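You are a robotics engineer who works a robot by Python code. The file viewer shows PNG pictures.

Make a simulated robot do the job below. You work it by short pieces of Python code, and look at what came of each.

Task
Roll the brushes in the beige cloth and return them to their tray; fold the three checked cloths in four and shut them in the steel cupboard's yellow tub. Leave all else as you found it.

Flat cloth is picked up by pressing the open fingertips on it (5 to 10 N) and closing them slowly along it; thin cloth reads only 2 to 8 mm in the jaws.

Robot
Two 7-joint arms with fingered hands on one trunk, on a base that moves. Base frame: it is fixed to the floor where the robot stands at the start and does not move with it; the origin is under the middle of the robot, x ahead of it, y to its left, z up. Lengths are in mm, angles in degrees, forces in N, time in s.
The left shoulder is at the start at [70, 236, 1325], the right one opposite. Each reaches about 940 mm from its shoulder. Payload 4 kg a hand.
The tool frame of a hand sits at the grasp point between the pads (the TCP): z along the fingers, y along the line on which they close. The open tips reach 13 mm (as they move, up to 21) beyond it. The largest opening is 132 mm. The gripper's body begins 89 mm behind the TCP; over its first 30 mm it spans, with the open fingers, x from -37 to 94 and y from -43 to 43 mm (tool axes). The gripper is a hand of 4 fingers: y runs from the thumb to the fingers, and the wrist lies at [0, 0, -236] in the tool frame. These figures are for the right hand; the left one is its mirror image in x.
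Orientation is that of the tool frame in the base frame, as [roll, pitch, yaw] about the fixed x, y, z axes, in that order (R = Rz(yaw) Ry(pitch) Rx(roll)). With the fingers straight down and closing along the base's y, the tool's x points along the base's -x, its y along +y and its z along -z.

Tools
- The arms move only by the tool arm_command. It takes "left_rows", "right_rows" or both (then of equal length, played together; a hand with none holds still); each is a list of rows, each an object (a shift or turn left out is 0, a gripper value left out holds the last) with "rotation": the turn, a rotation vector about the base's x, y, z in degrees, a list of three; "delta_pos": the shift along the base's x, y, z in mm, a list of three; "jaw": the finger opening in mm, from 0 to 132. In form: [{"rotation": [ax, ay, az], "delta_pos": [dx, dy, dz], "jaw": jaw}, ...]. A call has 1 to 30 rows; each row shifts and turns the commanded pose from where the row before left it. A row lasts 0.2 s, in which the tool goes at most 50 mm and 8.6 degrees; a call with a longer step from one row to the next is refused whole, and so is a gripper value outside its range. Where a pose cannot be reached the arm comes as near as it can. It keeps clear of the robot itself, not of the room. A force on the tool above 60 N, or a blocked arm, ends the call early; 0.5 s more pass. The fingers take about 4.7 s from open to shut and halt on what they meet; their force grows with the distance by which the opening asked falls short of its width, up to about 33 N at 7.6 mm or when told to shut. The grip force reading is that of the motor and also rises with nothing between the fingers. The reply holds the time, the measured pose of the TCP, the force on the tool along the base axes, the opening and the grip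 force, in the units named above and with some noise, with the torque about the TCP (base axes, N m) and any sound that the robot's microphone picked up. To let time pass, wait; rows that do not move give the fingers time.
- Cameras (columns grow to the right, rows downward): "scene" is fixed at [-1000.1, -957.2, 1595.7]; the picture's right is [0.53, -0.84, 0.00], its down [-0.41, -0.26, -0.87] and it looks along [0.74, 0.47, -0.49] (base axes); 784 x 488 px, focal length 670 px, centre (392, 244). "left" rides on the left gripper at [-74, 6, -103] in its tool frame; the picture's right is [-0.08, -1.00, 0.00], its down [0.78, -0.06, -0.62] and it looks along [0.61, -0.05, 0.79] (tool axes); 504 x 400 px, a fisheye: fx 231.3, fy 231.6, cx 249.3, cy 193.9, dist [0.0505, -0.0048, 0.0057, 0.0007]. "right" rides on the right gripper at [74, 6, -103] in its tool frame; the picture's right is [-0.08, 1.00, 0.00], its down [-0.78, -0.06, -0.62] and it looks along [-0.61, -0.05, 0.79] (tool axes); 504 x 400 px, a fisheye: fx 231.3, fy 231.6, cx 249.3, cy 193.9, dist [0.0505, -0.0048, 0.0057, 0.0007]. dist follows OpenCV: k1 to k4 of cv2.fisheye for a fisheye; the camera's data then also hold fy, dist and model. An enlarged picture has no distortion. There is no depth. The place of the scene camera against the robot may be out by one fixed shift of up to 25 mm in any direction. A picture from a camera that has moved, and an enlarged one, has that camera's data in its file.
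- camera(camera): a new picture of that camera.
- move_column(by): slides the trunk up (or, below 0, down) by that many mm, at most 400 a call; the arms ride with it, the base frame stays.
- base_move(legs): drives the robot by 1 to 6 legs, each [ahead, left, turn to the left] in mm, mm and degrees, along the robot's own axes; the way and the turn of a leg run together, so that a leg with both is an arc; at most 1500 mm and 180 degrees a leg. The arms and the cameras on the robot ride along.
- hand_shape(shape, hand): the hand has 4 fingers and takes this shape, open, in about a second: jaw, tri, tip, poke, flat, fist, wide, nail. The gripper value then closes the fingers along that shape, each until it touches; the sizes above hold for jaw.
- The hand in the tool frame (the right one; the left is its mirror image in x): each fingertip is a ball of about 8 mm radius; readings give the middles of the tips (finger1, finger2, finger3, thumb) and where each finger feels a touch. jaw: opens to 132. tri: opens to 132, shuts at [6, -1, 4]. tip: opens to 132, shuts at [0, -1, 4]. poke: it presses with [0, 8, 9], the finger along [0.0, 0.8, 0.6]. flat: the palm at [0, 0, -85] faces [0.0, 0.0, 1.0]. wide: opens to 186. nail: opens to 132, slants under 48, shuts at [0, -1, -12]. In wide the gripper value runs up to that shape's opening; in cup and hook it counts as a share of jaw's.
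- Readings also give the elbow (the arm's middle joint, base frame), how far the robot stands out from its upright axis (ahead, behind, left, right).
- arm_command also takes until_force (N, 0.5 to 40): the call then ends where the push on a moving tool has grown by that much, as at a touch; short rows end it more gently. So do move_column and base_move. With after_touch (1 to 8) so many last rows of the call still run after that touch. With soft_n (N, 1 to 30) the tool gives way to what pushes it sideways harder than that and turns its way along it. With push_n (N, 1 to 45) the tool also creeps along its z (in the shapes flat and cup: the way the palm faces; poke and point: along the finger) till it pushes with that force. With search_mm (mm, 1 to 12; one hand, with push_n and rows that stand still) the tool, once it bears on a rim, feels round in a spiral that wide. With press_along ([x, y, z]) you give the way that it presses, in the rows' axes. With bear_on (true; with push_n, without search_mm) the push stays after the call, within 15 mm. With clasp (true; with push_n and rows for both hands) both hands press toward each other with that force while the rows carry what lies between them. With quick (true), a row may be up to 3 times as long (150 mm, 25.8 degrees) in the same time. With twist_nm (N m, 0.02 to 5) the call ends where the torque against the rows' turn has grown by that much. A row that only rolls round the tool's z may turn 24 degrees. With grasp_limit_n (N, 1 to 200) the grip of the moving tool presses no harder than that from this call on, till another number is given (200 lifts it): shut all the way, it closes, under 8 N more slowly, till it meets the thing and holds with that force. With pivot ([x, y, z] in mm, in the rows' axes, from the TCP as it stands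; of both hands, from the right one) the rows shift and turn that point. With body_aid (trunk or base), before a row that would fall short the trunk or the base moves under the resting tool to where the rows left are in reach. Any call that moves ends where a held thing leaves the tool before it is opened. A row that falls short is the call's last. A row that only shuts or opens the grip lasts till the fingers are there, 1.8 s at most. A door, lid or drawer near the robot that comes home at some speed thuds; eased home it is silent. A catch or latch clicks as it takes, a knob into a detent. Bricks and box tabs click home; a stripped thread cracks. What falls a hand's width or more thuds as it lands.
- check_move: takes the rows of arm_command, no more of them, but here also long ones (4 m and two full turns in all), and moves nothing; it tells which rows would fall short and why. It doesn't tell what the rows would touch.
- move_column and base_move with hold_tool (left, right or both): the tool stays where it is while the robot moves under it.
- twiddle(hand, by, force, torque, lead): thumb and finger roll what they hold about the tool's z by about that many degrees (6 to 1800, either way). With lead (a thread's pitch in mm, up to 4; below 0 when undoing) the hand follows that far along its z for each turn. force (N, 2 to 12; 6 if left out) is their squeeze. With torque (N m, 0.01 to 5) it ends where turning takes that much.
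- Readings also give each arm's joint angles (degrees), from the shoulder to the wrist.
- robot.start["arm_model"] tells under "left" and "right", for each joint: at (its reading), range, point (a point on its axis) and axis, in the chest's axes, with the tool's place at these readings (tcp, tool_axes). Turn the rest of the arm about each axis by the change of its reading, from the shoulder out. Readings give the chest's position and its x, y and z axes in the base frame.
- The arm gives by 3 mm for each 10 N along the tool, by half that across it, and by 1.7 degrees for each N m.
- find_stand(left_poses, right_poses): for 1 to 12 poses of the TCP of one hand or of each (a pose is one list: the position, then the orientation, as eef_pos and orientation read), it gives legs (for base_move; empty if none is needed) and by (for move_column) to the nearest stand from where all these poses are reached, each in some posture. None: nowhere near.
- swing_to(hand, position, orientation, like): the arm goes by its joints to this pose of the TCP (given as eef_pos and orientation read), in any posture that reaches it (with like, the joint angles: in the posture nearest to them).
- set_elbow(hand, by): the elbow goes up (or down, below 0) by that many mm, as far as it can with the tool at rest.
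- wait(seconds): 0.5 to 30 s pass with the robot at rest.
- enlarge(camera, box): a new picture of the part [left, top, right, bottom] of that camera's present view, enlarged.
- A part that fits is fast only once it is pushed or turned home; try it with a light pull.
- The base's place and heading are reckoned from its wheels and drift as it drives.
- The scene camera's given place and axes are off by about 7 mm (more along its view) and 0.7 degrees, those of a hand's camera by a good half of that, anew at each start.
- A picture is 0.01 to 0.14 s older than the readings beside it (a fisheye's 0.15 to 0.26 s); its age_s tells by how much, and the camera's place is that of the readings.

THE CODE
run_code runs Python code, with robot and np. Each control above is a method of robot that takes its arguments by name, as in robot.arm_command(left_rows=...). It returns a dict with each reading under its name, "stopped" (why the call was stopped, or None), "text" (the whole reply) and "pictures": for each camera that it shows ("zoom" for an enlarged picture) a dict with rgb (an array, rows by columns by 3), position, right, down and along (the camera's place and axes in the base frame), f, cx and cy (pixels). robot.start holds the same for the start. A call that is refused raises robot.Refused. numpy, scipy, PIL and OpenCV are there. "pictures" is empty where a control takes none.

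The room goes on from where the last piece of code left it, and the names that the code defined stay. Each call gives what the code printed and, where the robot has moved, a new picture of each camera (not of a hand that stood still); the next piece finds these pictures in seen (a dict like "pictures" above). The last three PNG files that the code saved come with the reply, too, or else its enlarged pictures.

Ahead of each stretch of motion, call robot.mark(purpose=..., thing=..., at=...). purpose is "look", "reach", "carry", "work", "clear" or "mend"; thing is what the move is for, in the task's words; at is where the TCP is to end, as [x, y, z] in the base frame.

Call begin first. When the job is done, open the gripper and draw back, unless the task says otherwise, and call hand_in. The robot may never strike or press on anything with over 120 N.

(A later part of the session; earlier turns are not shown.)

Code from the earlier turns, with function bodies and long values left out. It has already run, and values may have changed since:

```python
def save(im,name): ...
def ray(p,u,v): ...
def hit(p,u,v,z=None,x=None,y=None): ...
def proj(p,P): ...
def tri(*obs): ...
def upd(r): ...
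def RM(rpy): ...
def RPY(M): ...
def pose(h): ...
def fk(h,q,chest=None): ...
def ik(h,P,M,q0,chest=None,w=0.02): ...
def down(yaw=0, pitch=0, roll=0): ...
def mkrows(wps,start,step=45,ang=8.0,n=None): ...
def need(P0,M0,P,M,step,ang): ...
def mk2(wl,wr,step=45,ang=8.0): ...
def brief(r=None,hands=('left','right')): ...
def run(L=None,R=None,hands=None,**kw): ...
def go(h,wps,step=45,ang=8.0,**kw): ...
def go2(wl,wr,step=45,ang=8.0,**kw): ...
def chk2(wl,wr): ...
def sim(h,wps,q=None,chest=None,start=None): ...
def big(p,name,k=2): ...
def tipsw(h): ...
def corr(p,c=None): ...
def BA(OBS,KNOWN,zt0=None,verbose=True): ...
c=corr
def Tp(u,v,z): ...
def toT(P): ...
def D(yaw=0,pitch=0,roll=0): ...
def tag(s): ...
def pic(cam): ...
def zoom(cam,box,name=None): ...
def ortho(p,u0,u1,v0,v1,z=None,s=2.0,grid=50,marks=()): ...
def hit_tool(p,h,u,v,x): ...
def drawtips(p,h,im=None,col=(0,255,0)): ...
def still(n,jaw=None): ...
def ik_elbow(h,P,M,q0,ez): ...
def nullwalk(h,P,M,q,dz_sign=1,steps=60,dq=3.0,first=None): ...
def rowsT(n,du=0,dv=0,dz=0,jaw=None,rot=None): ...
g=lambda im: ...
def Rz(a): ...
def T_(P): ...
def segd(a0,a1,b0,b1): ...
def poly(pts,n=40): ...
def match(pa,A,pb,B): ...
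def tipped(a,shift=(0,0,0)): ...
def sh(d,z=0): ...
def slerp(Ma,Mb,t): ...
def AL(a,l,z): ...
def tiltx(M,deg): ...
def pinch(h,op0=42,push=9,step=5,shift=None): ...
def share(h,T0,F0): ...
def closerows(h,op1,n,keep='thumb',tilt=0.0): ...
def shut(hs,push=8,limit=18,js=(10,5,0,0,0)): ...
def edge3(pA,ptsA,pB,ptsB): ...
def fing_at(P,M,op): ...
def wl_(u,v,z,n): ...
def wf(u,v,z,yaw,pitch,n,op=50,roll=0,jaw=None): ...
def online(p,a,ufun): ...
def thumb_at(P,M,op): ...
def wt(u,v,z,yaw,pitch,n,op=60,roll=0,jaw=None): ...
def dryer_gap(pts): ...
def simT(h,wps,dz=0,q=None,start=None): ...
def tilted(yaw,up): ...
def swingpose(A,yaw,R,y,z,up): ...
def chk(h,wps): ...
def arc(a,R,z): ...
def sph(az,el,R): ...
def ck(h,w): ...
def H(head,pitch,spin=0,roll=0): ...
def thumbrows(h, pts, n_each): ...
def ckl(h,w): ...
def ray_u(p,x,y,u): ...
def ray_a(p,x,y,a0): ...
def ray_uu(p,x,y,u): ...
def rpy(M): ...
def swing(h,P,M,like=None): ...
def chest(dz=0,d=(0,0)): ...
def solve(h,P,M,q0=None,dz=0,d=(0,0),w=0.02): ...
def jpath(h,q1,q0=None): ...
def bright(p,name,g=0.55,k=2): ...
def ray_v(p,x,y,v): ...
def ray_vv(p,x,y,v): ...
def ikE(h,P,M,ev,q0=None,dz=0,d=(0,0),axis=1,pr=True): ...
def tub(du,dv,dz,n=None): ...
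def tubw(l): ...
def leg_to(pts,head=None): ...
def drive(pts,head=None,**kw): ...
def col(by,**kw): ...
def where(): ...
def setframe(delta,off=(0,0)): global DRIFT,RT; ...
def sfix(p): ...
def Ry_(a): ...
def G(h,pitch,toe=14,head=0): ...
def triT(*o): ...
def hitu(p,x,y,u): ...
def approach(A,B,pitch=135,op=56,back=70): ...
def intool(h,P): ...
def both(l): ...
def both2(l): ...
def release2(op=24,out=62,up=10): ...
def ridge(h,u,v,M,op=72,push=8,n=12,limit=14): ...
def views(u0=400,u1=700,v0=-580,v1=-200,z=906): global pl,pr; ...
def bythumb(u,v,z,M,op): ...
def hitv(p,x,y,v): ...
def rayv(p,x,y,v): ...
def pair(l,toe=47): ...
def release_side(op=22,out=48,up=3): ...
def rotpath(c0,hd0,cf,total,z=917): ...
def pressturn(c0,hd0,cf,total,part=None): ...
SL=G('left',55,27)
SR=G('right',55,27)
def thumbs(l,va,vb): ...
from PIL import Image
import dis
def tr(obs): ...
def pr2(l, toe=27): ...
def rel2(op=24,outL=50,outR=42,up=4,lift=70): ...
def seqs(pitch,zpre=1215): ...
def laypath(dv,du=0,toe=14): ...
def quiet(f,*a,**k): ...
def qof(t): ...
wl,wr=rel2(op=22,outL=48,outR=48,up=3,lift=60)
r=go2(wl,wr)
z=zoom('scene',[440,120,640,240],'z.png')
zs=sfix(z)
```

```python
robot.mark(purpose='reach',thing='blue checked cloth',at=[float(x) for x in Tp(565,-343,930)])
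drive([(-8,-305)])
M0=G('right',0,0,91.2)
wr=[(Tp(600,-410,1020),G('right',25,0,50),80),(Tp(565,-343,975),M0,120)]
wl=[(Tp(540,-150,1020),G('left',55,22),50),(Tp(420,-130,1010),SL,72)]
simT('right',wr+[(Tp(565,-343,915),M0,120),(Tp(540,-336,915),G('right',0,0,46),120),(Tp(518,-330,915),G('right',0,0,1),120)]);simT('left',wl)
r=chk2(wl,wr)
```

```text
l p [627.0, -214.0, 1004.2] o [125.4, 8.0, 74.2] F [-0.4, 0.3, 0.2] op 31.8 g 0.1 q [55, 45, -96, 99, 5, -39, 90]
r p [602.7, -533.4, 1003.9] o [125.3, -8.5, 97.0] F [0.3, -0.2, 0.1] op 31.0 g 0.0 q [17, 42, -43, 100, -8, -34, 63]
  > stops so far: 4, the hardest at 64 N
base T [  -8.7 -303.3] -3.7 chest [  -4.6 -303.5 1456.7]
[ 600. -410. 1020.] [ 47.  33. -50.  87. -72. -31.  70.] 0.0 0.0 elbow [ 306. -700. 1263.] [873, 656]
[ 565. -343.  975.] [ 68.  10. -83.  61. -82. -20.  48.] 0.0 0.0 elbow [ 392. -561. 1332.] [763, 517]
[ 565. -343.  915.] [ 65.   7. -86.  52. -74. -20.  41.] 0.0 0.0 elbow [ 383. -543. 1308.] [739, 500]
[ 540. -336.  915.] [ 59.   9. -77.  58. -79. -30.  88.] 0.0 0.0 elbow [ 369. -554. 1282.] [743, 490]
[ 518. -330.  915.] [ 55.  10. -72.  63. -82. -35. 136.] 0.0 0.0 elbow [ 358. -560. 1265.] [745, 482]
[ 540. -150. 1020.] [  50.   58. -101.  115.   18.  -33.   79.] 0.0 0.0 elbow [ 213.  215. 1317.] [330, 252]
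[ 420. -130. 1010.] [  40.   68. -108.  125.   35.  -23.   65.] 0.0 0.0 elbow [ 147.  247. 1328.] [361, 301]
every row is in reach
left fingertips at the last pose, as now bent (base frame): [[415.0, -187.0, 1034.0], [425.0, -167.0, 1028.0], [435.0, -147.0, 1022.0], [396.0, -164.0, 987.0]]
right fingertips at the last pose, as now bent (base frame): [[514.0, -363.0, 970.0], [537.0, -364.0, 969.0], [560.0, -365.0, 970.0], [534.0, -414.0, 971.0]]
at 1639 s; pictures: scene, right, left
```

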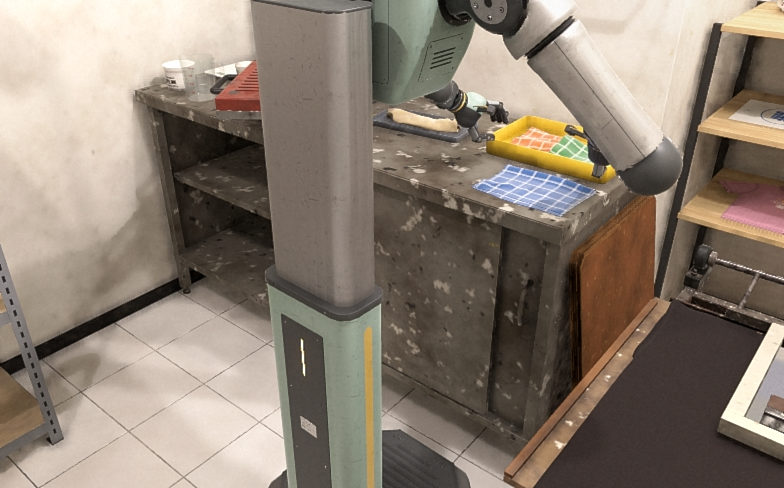

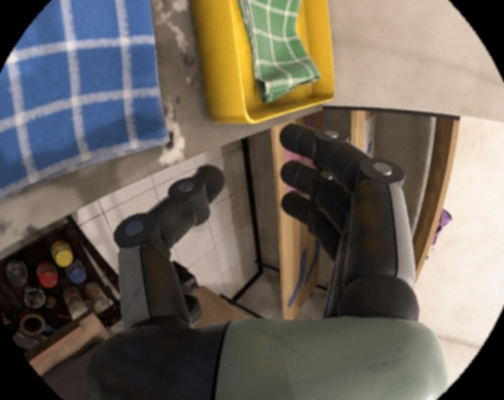

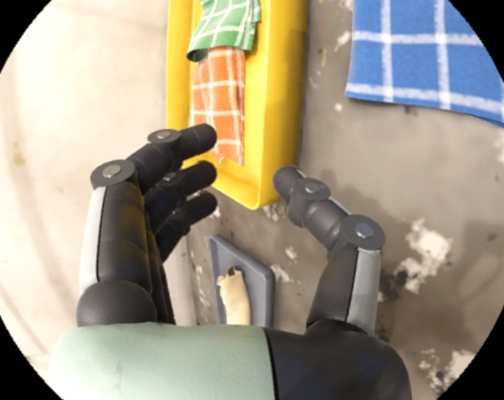

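```python
r=go2(wl,wr)
c0=(565,-343);cf=(518,-330)
r=go('right',[(Tp(*c0,930),M0,120,3)])
r=go('right',[(Tp(*c0,910),M0,120,4)],until_force=3)
zt_=pose('right')[0][2];print('touch',zt_)
assert 912<zt_<930
W=[]
for k in range(1,7):
    f=k/6;g=min(1,f**0.7*1.1)
    W.append((Tp(c0[0]+(cf[0]-c0[0])*g,c0[1]+(cf[1]-c0[1])*g,zt_),G('right',0,0,91.2-90*f),120,3))
robot.mark(purpose='work',thing='blue checked cloth',at=[float(x) for x in W[-1][0]])
r=go('right',W,push_n=6)
where()
z=zoom('scene',[440,120,640,240],'z.png');zs=sfix(z)
views(380,700,-500,-180,909)
```

```text
l p [407.1, -164.0, 1010.8] o [122.0, 15.3, 62.9] F [0.0, 0.2, -0.1] op 71.0 g 0.1 q [39, 68, -108, 125, 35, -23, 65]
r p [535.0, -387.6, 975.4] o [179.8, -0.2, 176.6] F [0.3, -0.4, -0.9] op 119.8 g 0.0 q [72, 10, -90, 63, -78, -14, 51]
  > left joints allow a turn about the tool's z of: [240.0, -110.0]
  > right joints allow a turn about the tool's z of: [120.0, -250.0]
  > stops so far: 4, the hardest at 64 N
r p [535.5, -387.6, 929.9] o [-179.7, 0.0, 176.7] F [0.7, -0.1, -0.5] op 119.8 g 0.0 q [71, 8, -97, 58, -72, -11, 49]
  > right joints allow a turn about the tool's z of: [140.0, -250.0]
  > stops so far: 4, the hardest at 64 N
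STOPPED: stopped in row 4 (right hand): the force on the tool changed by as much as was asked; the commanded pose now lies on the row's line, as far along as the tool got
r p [535.6, -387.4, 917.3] o [180.0, 0.1, 176.7] F [-0.4, -0.6, 1.4] op 120.0 g 0.1 q [70, 7, -97, 56, -70, -11, 47]
  > right joints allow a turn about the tool's z of: [280.0, -250.0]
  > stops so far: 4, the hardest at 64 N
  > stopped in row 4 (right hand): the force on the tool changed by as much as was asked; the commanded pose now lies on the row's line, as far along as the tool got
touch 917.3
r p [490.5, -369.5, 916.4] o [179.5, 0.0, 86.6] F [0.0, 1.3, 6.9] op 120.2 g 0.0 q [57, 10, -76, 65, -80, -32, 138]
  > right joints allow a turn about the tool's z of: [40.0, -350.0]
  > stops so far: 4, the hardest at 64 N
L [ 418.8 -129.3 1010.7] R [ 518.6 -329.   916.4] eL [ 142.  246. 1330.] eR [ 361. -565. 1275.] ch [  -7. -302. 1456.] 04:20
at 1650 s; pictures: scene, right, left, z.png, o.png
```

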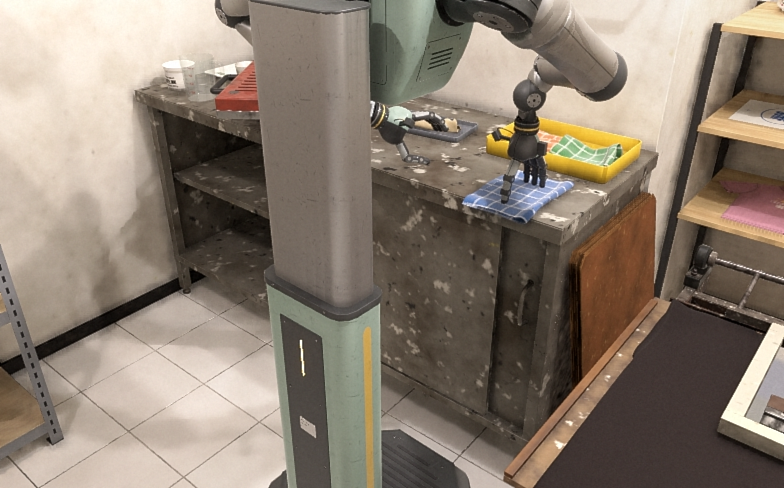

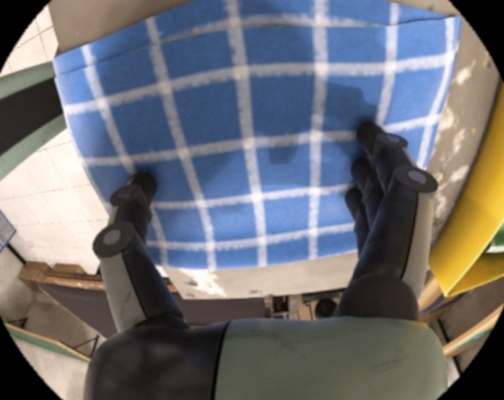

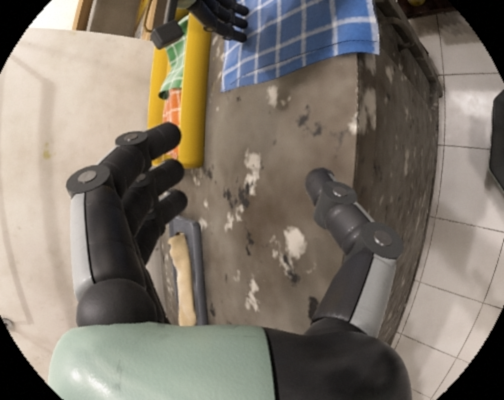

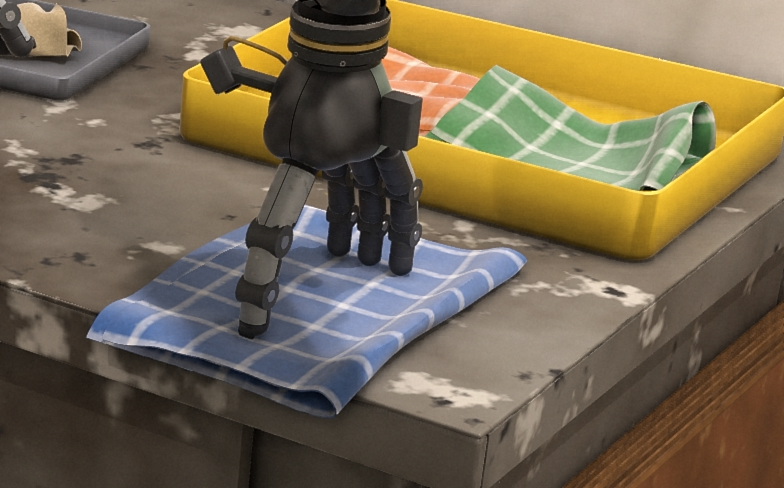

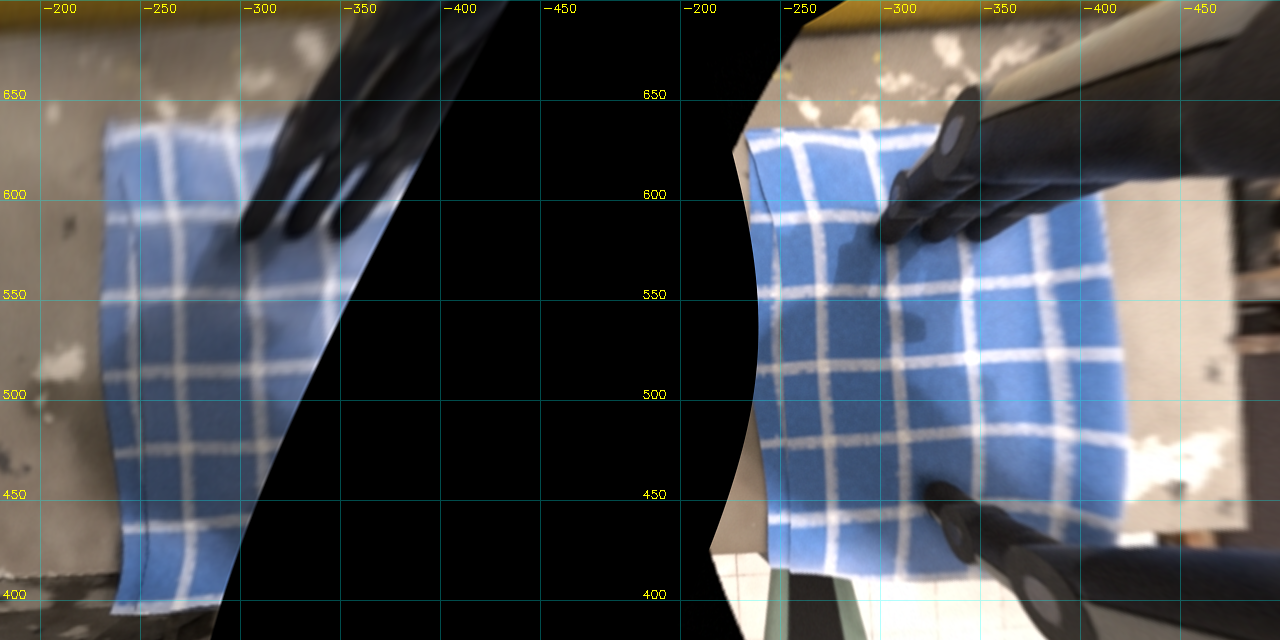

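```python
a=zoom('left',[320,0,420,80],'a.png');z=zoom('scene',[455,180,545,236],'z.png');zs=sfix(z)
pl=pic('left');pr=pic('right')
print('NL',tr([(c(pl),379,53),(c(pr),54,58)]))
print('edge',np.round(T_(hit(c(pl),357,55,z=905))),np.round(T_(hit(c(pl),356,150,z=905))),np.round(T_(hit(c(pr),52,45,z=905))),np.round(T_(hit(c(pr),175,292,z=905))))
print('NLhit',np.round(T_(hit(c(pl),379,53,z=900))),np.round(T_(hit(c(pr),54,58,z=900))))
```

```text
NL (array([ 400.6, -244.2,  890.7]), [1.2, 1.2])
edge [ 415. -240.  905.] [ 411. -155.  905.] [ 416. -237.  905.] [ 428. -476.  905.]
NLhit [ 396. -241.  900.] [ 410. -244.  900.]
at 1650 s; pictures: a.png, z.png
```

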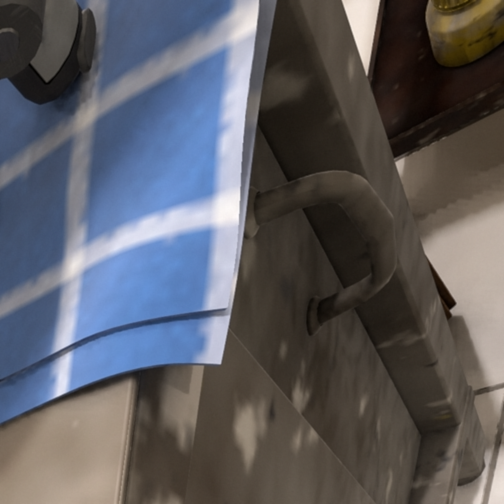

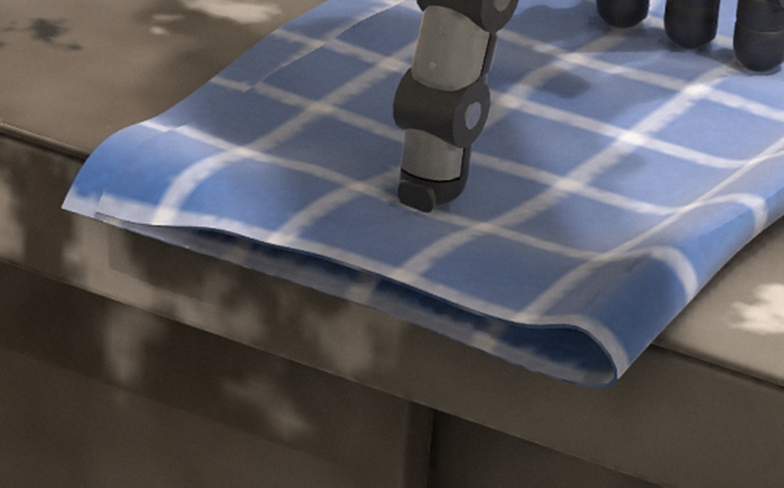

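```python
P,M=pose('right')
r=go('right',[(Tp(511,-329,P[2]),M,120,3)],push_n=6)
eL,eR=417,424;va,vb=-281,-400
def th2(l):
    return ([(bythumb(eL+d,va,z_,SL,o),SL,o if j is None else j,n) for d,z_,o,j,n in l],[(bythumb(eR+d,vb,z_,SR,o),SR,o if j is None else j,n) for d,z_,o,j,n in l])
wl,wr=th2([(-48,915,72,None,4),(-44,864,72,None,3)])
wr=[(Tp(505,-335,965),G('right',5,2),120,2),(Tp(450,-390,985),G('right',35,20),90,4)]+wr
wl=[(Tp(415,-150,1005),SL,72,2),(Tp(400,-200,985),SL,72,4)]+wl
simT('left',wl);simT('right',wr)
r=chk2(wl,wr);assert 'short' not in r['text']
robot.mark(purpose='reach',thing='blue checked cloth',at=[float(x) for x in wl[-1][0]])
r=go2(wl,wr)
where()
a=zoom('left',[200,0,420,280],'a.png');b=zoom('right',[84,0,304,280],'b.png');z=zoom('scene',[435,160,555,240],'z.png')
```

```text
r p [483.8, -370.1, 916.1] o [179.6, 0.2, 86.5] F [0.6, 0.8, 5.0] op 119.0 g 0.1 q [57, 11, -76, 66, -81, -33, 139]
  > right joints allow a turn about the tool's z of: [30.0, -350.0]
  > stops so far: 4, the hardest at 64 N
[ 415. -150. 1005.] [  38.   65. -108.  125.   37.  -26.   62.] 0.0 0.0 elbow [ 153.  238. 1310.] [346, 311]
[ 400. -200.  985.] [  34.   55. -108.  122.   43.  -30.   56.] 0.0 0.0 elbow [ 168.  206. 1264.] [316, 314]
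[ 392.5 -279.2  954.7] [  29.   40. -107.  114.   49.  -35.   50.] 0.0 0.0 elbow [ 184.  140. 1202.] [296, 296]
[ 396.5 -279.2  903.7] [  28.   37. -107.  103.   47.  -30.   56.] 0.0 0.0 elbow [ 182.  122. 1189.] [299, 299]
[ 505. -335.  965.] [ 61.  18. -80.  83. -82. -30. 151.] 0.1 0.0 elbow [ 368. -605. 1299.] [795, 507]
[ 450. -390.  985.] [ 45.  54. -91. 123. -13. -49. 104.] 0.1 0.1 elbow [ 233. -794. 1294.] [896, 643]
[ 399.5 -401.8  954.7] [  26.   54. -103.  117.   44.  -26.   56.] 0.0 0.0 elbow [ 165. -797. 1250.] [896, 699]
[ 403.5 -401.8  903.7] [  25.   49. -103.  106.   44.  -22.   60.] 0.0 0.0 elbow [ 167. -777. 1228.] [896, 697]
every row is in reach
left fingertips at the last pose, as now bent (base frame): [[391.0, -336.0, 943.0], [401.0, -316.0, 937.0], [412.0, -296.0, 931.0], [350.0, -311.0, 865.0]]
right fingertips at the last pose, as now bent (base frame): [[405.0, -413.0, 961.0], [411.0, -434.0, 954.0], [418.0, -455.0, 947.0], [331.0, -429.0, 843.0]]
l p [372.5, -311.6, 904.0] o [122.1, 15.3, 63.0] F [0.1, 0.0, 0.1] op 71.0 g 0.0 q [27, 37, -106, 104, 47, -30, 56]
r p [369.2, -433.0, 901.3] o [122.2, -14.9, 108.3] F [-0.9, 0.4, 0.5] op 72.0 g 0.0 q [27, 49, -106, 106, 45, -23, 60]
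  > left joints allow a turn about the tool's z of: [240.0, -170.0]
  > right joints allow a turn about the tool's z of: [120.0, -240.0]
  > stops so far: 4, the hardest at 64 N
L [ 396.3 -280.7  904. ] R [ 402.7 -402.   901.3] eL [ 177.  122. 1189.] eR [ 174. -778. 1228.] ch [  -8. -304. 1456.] 04:21
at 1655 s; pictures: scene, right, left, a.png, b.png, z.png
```

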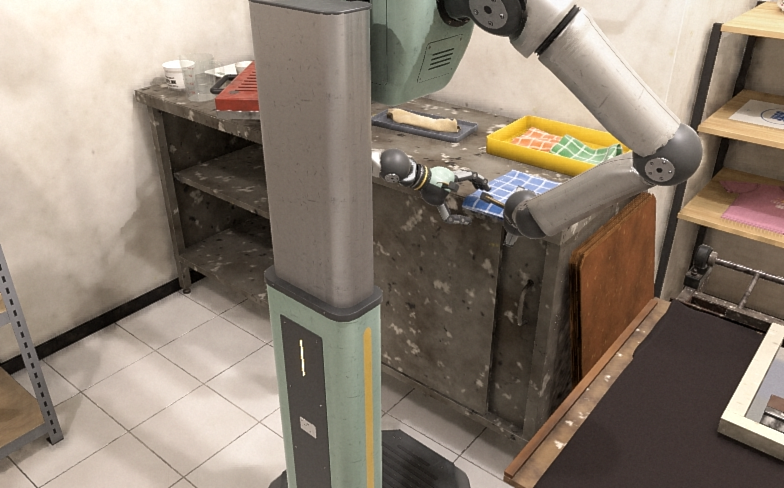

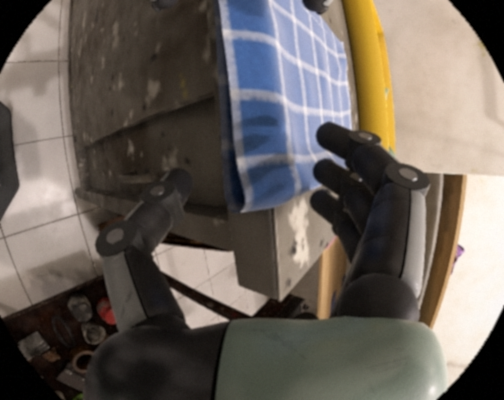

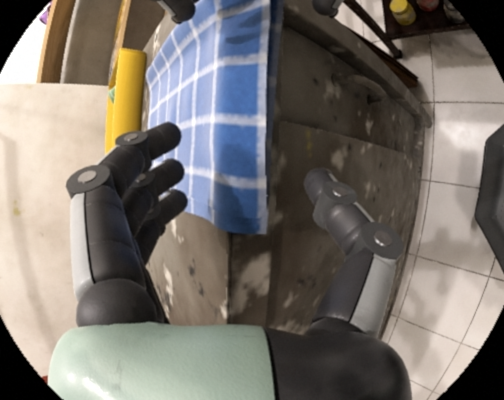

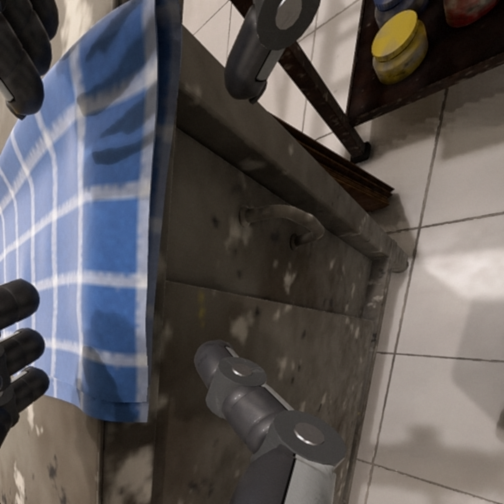

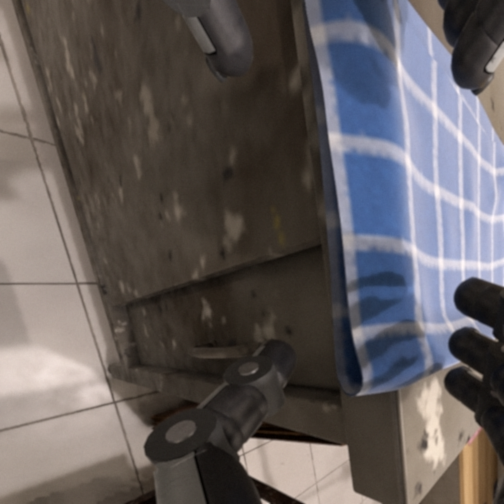

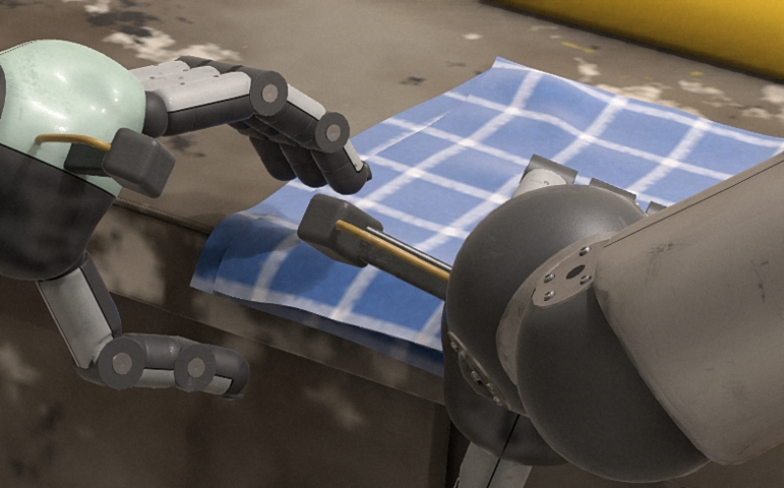

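```python
pl=pic('left');pr=pic('right')
print(tr([(c(pl),266,123),(c(pr),225,35)]),tr([(c(pl),268,62),(c(pr),231,95)]))
print('edge',np.round(T_(hit(c(pl),229,250,z=905))),np.round(T_(hit(c(pr),274,230,z=905))))
wl,wr=th2([(-11,863,72,None,6)])
r=go2(wl,wr,until_force=3)
where()
for h in ('left','right'):
    print(h,[np.round(T_(t)) for t in tipsw(h)])
a=zoom('left',[200,60,420,280],'a.png');b=zoom('right',[84,60,304,280],'b.png');z=zoom('scene',[435,160,555,240],'z.png')
```

```text
(array([ 400.8, -314.4,  890.2]), [0.1, 0.1]) (array([ 402.3, -352.3,  890.7]), [0.1, 0.1])
edge [ 409. -234.  905.] [ 417. -435.  905.]
l p [405.5, -311.8, 902.5] o [122.0, 15.1, 62.7] F [-0.5, -0.1, 0.0] op 71.0 g 0.0 q [30, 37, -105, 101, 42, -30, 60]
r p [402.6, -435.2, 902.8] o [122.1, -15.3, 108.0] F [0.1, -0.2, 0.0] op 72.0 g 0.0 q [29, 48, -104, 104, 40, -23, 64]
  > left joints allow a turn about the tool's z of: [250.0, -170.0]
  > right joints allow a turn about the tool's z of: [120.0, -250.0]
  > stops so far: 4, the hardest at 64 N
L [ 429.2 -278.3  902.5] R [ 436.2 -401.5  902.8] eL [ 193.  121. 1196.] eR [ 186. -775. 1231.] ch [  -7. -304. 1456.] 04:21
left [array([ 450., -301.,  942.]), array([ 458., -281.,  936.]), array([ 467., -260.,  929.]), array([ 406., -280.,  864.])]
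right [array([ 456., -379.,  942.]), array([ 465., -400.,  936.]), array([ 474., -420.,  930.]), array([ 413., -400.,  864.])]
at 1657 s; pictures: scene, right, left, a.png, b.png, z.png
```

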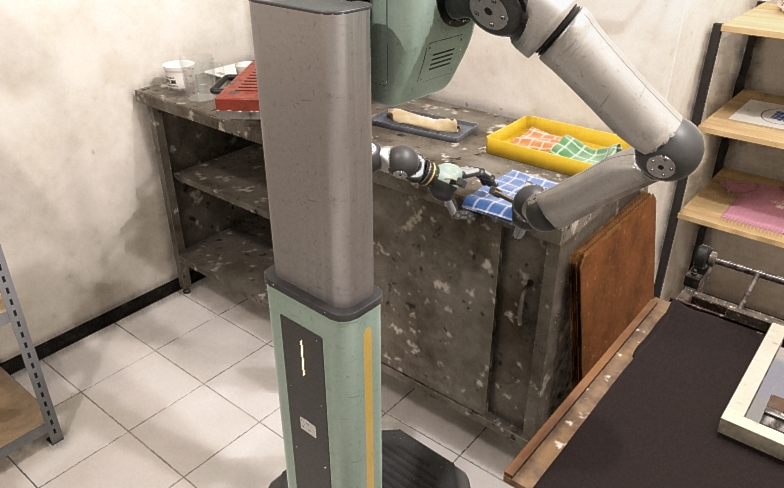

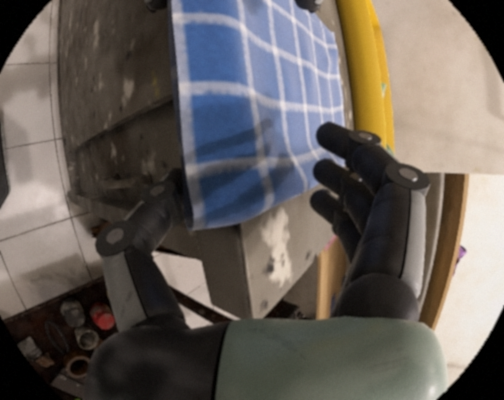

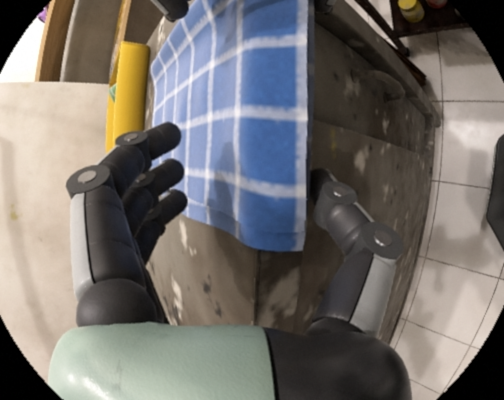

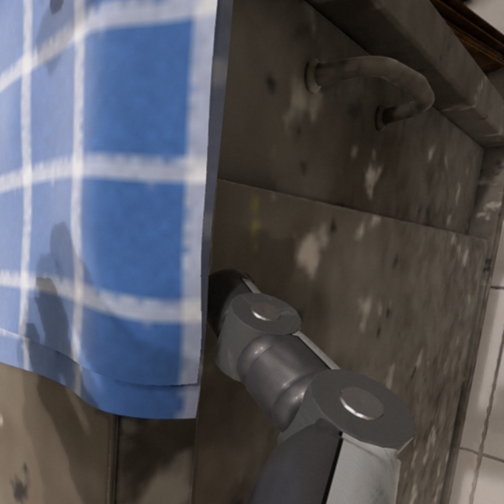

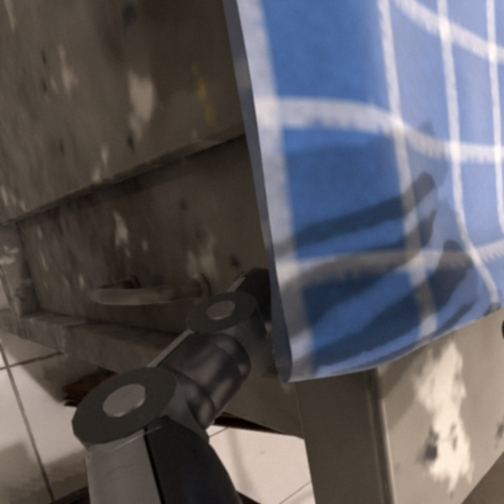

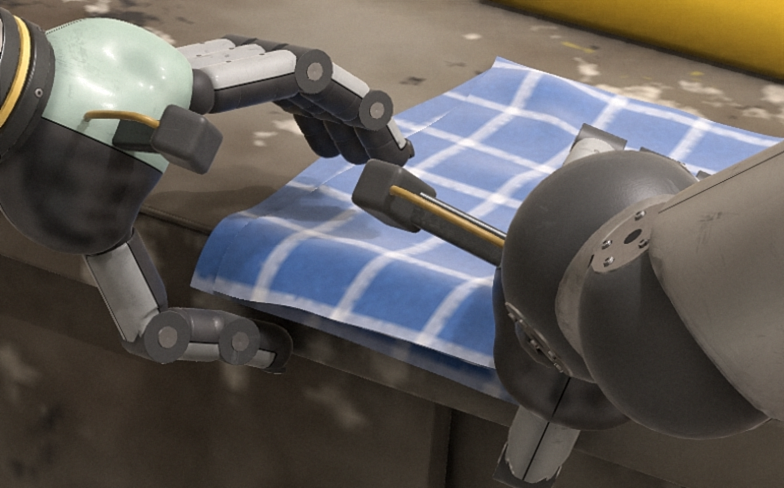

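```python
wl,wr=th2([(-6,863,72,None,5)])
r=go2(wl,wr,until_force=2)
tl,tr_=T_(tipsw('left')[3]),T_(tipsw('right')[3]);print(tl,tr_)
dl=tl[0]-eL-2
wl,wr=th2([(dl,885,70,None,3),(dl,906,64,None,3),(dl+5,919,58,None,2),(dl+15,923,54,None,2)])
r=go2(wl,wr)
where()
for h in ('left','right'):
    print(h,[np.round(T_(t)) for t in tipsw(h)])
a=zoom('left',[130,60,400,330],'a.png');b=zoom('right',[104,60,374,330],'b.png');z=zoom('scene',[435,140,555,220],'z.png')
```

```text
STOPPED: stopped in row 5 (right hand): the force on the tool changed by as much as was asked; the commanded pose now lies on the row's line, as far along as the tool got
l p [407.7, -313.2, 902.7] o [122.1, 15.1, 62.7] F [-1.8, 0.0, 0.5] op 71.8 g 0.1 q [30, 37, -105, 101, 41, -30, 61]
r p [404.7, -435.2, 902.9] o [122.2, -15.4, 108.0] F [-1.5, -0.6, -0.5] op 72.2 g 0.0 q [30, 48, -105, 104, 40, -23, 65]
  > left joints allow a turn about the tool's z of: [250.0, -170.0]
  > right joints allow a turn about the tool's z of: [120.0, -250.0]
  > stops so far: 4, the hardest at 64 N
  > stopped in row 5 (right hand): the force on the tool changed by as much as was asked; the commanded pose now lies on the row's line, as far along as the tool got
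[ 407.7 -281.5  864.1] [ 414.8 -399.1  862.7]
l p [415.7, -313.9, 955.9] o [121.8, 14.6, 62.6] F [-0.2, 0.0, 0.0] op 54.0 g 0.0 q [32, 41, -102, 111, 40, -35, 57]
r p [412.9, -436.7, 955.0] o [121.6, -15.1, 108.1] F [-0.2, -0.2, -0.3] op 53.2 g 0.1 q [33, 53, -102, 113, 38, -27, 63]
  > left joints allow a turn about the tool's z of: [250.0, -160.0]
  > right joints allow a turn about the tool's z of: [120.0, -250.0]
  > stops so far: 4, the hardest at 64 N
L [ 439.5 -279.6  955.9] R [ 446.6 -402.2  955. ] eL [ 198.  138. 1213.] eR [ 188. -794. 1256.] ch [  -7. -304. 1456.] 04:22
left [array([ 454., -302.,  988.]), array([ 464., -283.,  983.]), array([ 471., -262.,  977.]), array([ 421., -281.,  925.])]
right [array([ 462., -380.,  988.]), array([ 470., -400.,  981.]), array([ 478., -420.,  976.]), array([ 430., -401.,  923.])]
at 1661 s; pictures: scene, right, left, a.png, b.png, z.png
```

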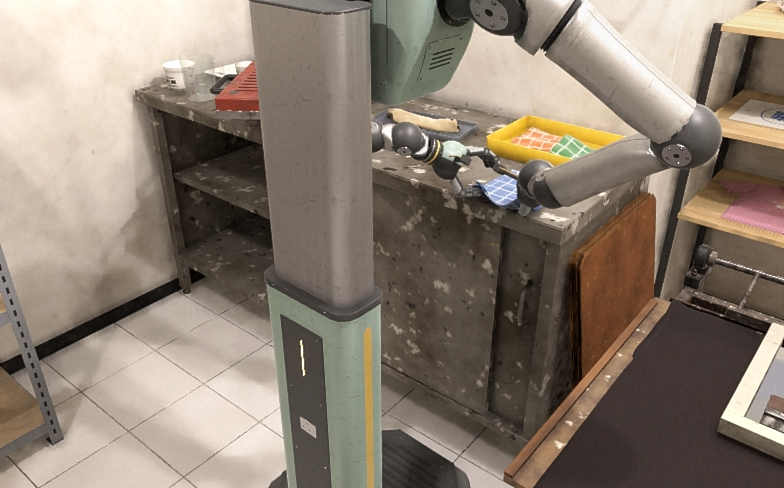

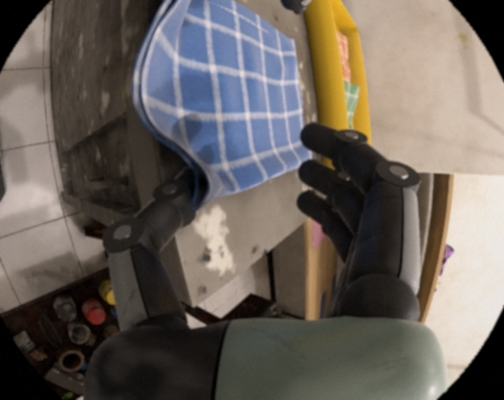

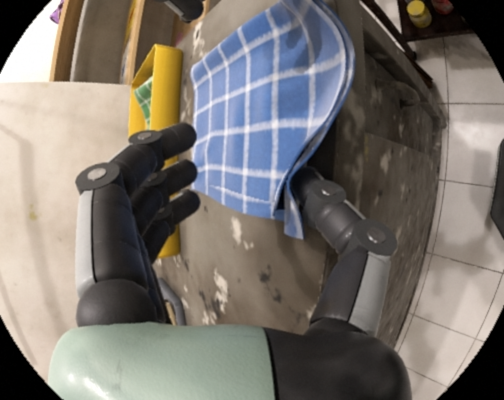

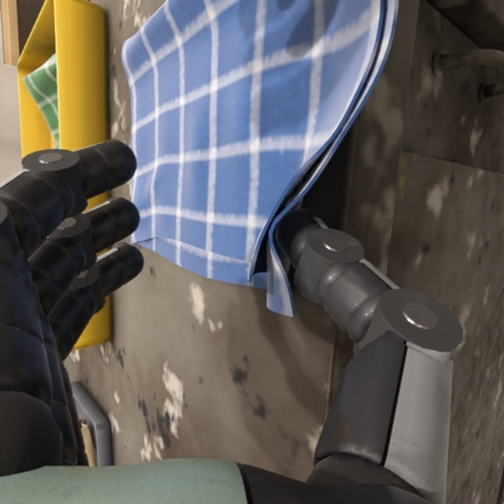

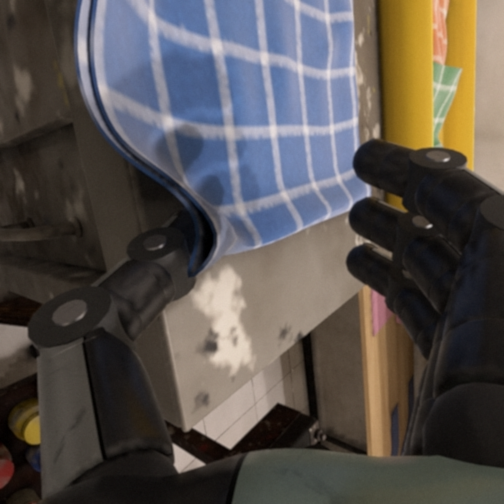

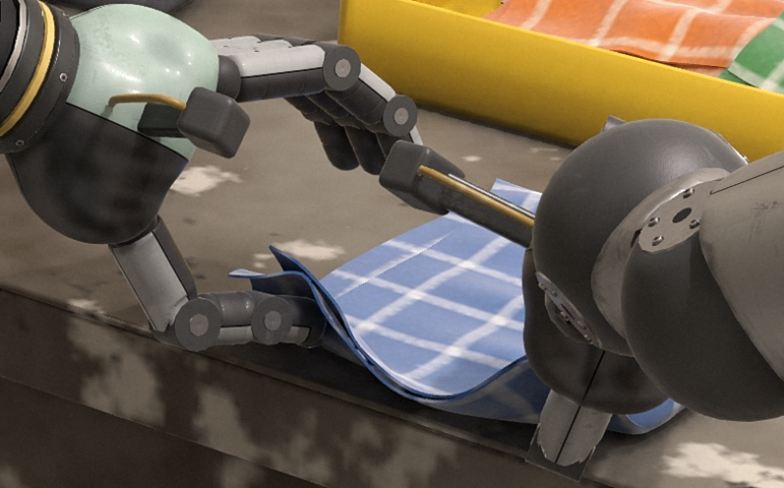

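```python
d=dl+16
wl,wr=th2([(d,922,40,None,3),(d+1,921,24,None,3),(d+2,921,10,None,3),(d+2,921,2,0,3),(d+2,921,2,0,4)])
r=go2(wl,wr,grasp_limit_n=13)
where()
a=zoom('left',[130,60,400,330],'a.png');b=zoom('right',[104,60,374,330],'b.png');z=zoom('scene',[435,140,555,220],'z.png')
```

```text
l p [403.1, -312.1, 932.2] o [121.6, 15.3, 62.6] F [0.2, 0.1, 0.0] op 0.0 g 12.5 q [31, 39, -104, 107, 42, -32, 58]
r p [400.3, -435.7, 932.3] o [122.1, -15.0, 108.0] F [0.1, -0.1, 0.0] op 0.0 g 12.7 q [31, 51, -104, 110, 40, -26, 62]
  > left joints allow a turn about the tool's z of: [250.0, -170.0]
  > right joints allow a turn about the tool's z of: [120.0, -240.0]
  > stops so far: 4, the hardest at 64 N
L [ 426.8 -278.8  932.2] R [ 434.  -402.2  932.3] eL [ 192.  133. 1204.] eR [ 187. -788. 1245.] ch [  -7. -304. 1455.] 04:22
at 1665 s; pictures: scene, right, left, a.png, b.png, z.png
```

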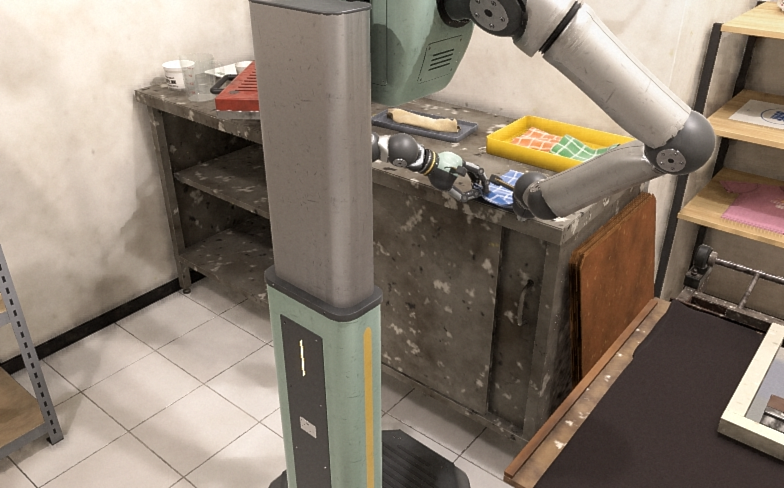

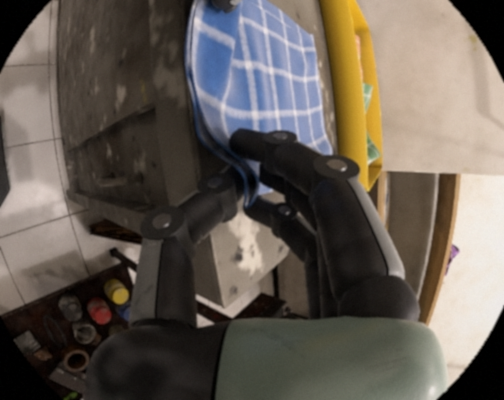

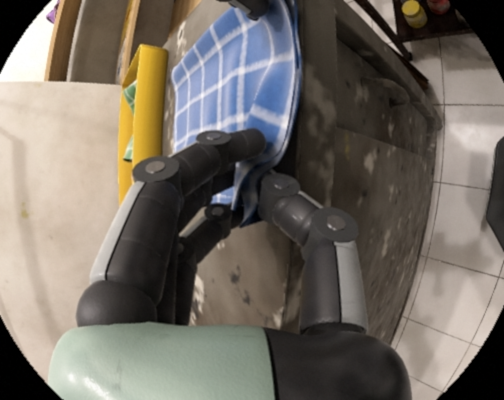

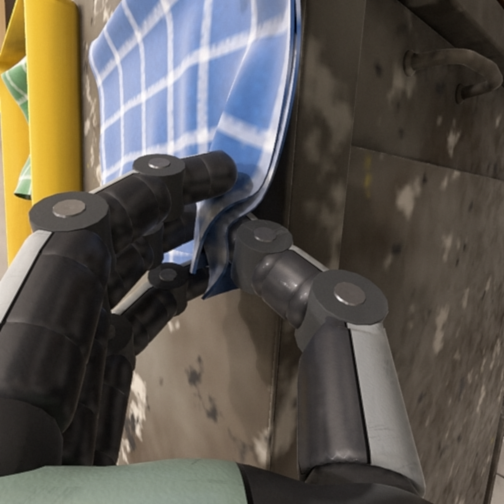

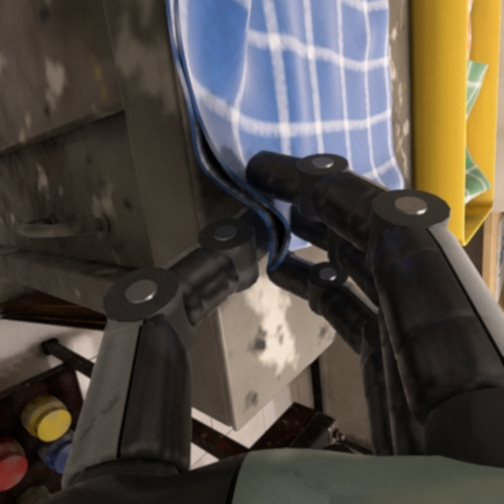

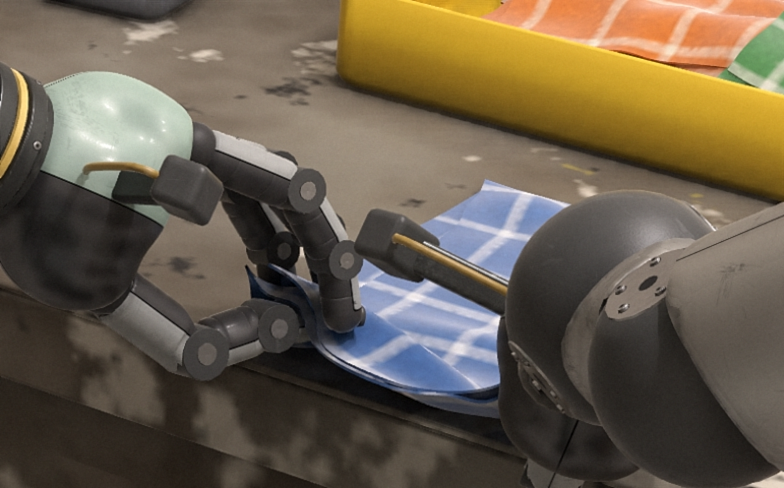

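```python
wl,wr=pr2([(445,-279,985,451,-402.5,985,53,0,2),(490,-279,1060,494,-403,1060,50,0,3),(550,-278.5,1135,550,-403.5,1135,47,0,3),(605,-278.5,1210,600,-403.5,1208,44,0,4)])
simT('left',wl);simT('right',wr)
r=chk2(wl,wr);assert 'short' not in r['text']
robot.mark(purpose='carry',thing='blue checked cloth',at=[float(x) for x in Tp(685,-192,1210)])
r=go2(wl,wr)
where()
z=zoom('scene',[440,30,680,200],'z.png')
```

```text
[ 445. -279.  985.] [  36.   43. -101.  116.   34.  -40.   61.] 0.0 0.0 elbow [ 209.  151. 1228.] [290, 290]
[ 490. -279. 1060.] [ 46.  47. -92. 123.   7. -49.  83.] 0.1 0.0 elbow [ 240.  168. 1273.] [296, 296]
[ 550.  -278.5 1135. ] [ 59.  45. -79. 121. -30. -45. 114.] 0.1 0.0 elbow [ 286.  160. 1320.] [317, 317]
[ 605.  -278.5 1210. ] [ 71.  40. -73. 114. -51. -35. 130.] 0.0 0.0 elbow [ 326.  138. 1369.] [352, 352]
[ 451.  -402.5  985. ] [  37.   56. -102.  119.   32.  -32.   67.] 0.0 0.0 elbow [ 196. -807. 1277.] [897, 683]
[ 494. -403. 1060.] [ 49.  61. -96. 126.   9. -39.  85.] 0.0 0.0 elbow [ 216. -824. 1326.] [897, 684]
[ 550.  -403.5 1135. ] [ 64.  61. -88. 126. -22. -36. 112.] 0.0 0.0 elbow [ 249. -821. 1371.] [897, 697]
[ 600.  -403.5 1208. ] [ 77.  56. -82. 120. -42. -26. 128.] 0.0 0.0 elbow [ 283. -805. 1409.] [897, 723]
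every row is in reach
left fingertips at the last pose, as now bent (base frame): [[571.0, -346.0, 1214.0], [592.0, -330.0, 1212.0], [588.0, -307.0, 1198.0], [578.0, -327.0, 1202.0]]
right fingertips at the last pose, as now bent (base frame): [[560.0, -428.0, 1211.0], [578.0, -447.0, 1210.0], [574.0, -470.0, 1198.0], [562.0, -448.0, 1198.0]]
l p [580.4, -325.8, 1210.9] o [133.1, 18.8, 66.2] F [0.0, 0.0, -0.5] op 0.0 g 12.9 q [70, 40, -72, 115, -53, -35, 131]
r p [566.2, -450.6, 1208.4] o [132.7, -18.6, 104.9] F [-0.2, 0.3, -0.8] op 0.0 g 12.3 q [76, 56, -81, 121, -43, -27, 128]
  > left joints allow a turn about the tool's z of: [330.0, -50.0]
  > right joints allow a turn about the tool's z of: [50.0, -310.0]
  > stops so far: 4, the hardest at 64 N
L [ 604.7 -278.2 1210.9] R [ 600.5 -403.7 1208.4] eL [ 325.  137. 1370.] eR [ 281. -806. 1409.] ch [  -5. -304. 1455.] 04:23
at 1668 s; pictures: scene, right, left, z.png
```

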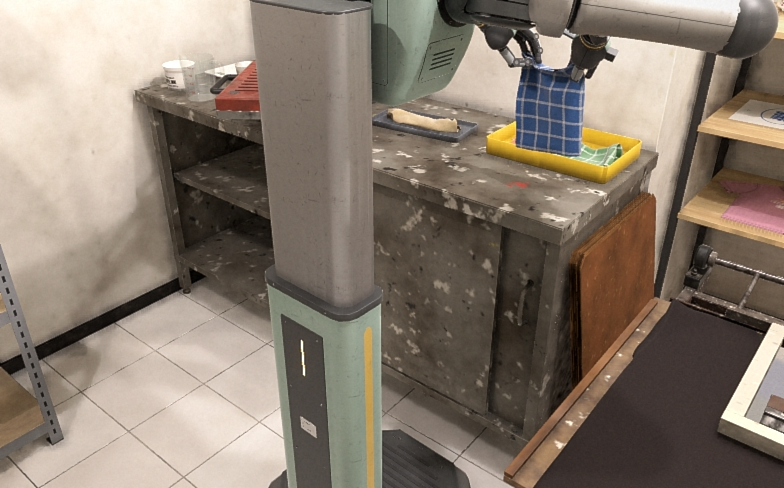

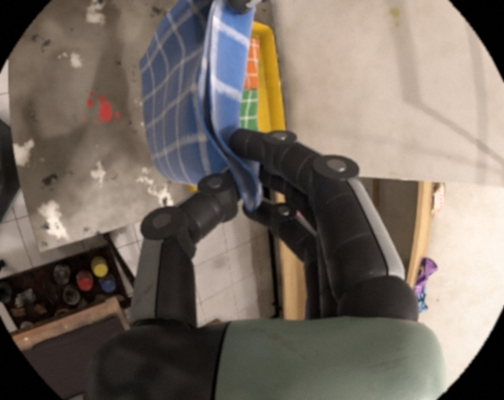

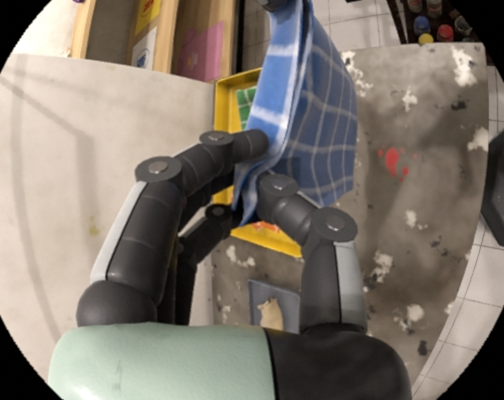

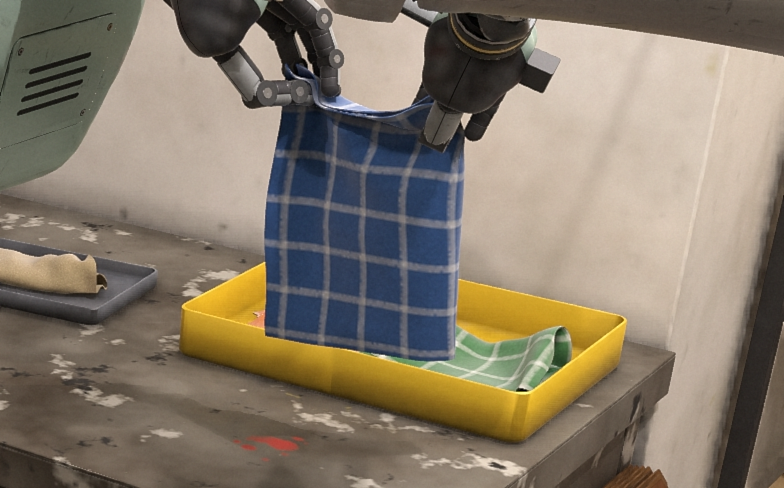

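```python
pl=pic('left');pr=pic('right')
print(tr([(c(pl),353,190),(c(pr),140,60)]),tr([(c(pl),347,66),(c(pr),162,182)]))
drive([(72,-222)])
where()
```

```text
(array([ 604. , -254.1, 1002.8]), [0.9, 0.9]) (array([ 625.7, -420.1, 1000.1]), [0.7, 0.7])
l p [668.6, -248.6, 1208.9] o [133.2, 18.9, 66.3] F [0.2, 0.1, 0.2] op 0.0 g 12.9 q [70, 40, -72, 115, -53, -35, 131]
r p [654.7, -373.1, 1207.1] o [132.6, -18.8, 105.1] F [-0.7, 0.0, -0.2] op 0.0 g 13.1 q [76, 56, -81, 121, -42, -27, 128]
  > stops so far: 4, the hardest at 64 N
base T [  70.7 -222.7] -3.2 chest [  77.4 -221.3 1455.2]
L [ 686.4 -194.2 1208.9] R [ 682.5 -319.4 1207.1] eL [ 404.  219. 1369.] eR [ 362. -725. 1408.] ch [  77. -221. 1455.] 04:24
at 1670 s; pictures: scene, right, left
```

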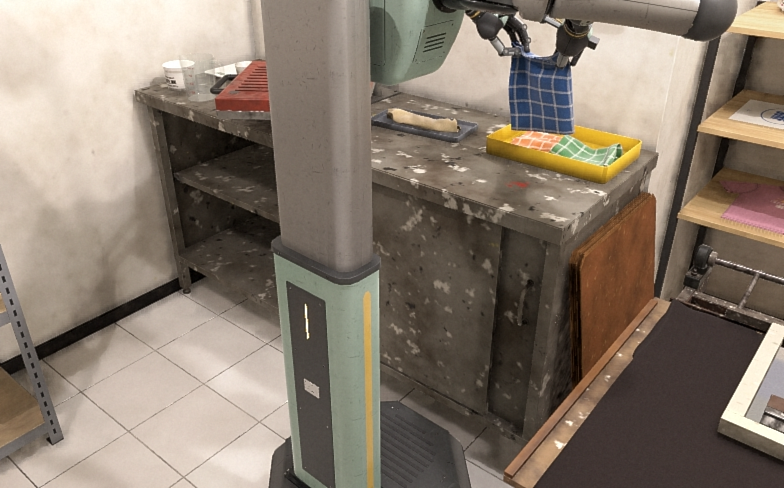

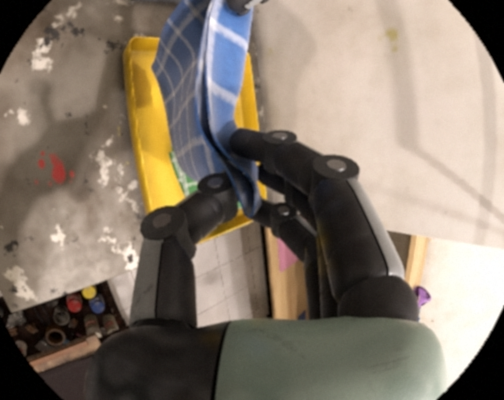

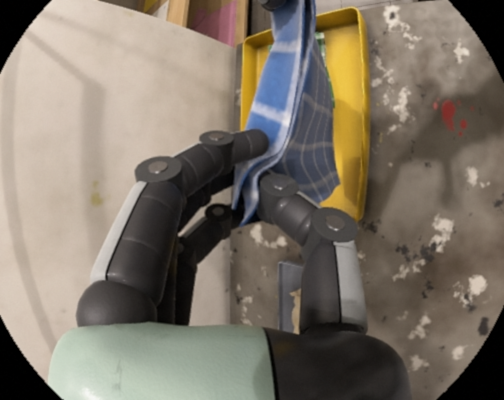

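```python
z=zoom('scene',[450,30,670,190],'z.png');zs=sfix(z)
pl=pic('left');pr=pic('right')
Image.fromarray(np.hstack([pl['rgb'],pr['rgb']])).resize((1512,600)).save('h.png')
```

```text
at 1673 s; pictures: z.png, h.png
```

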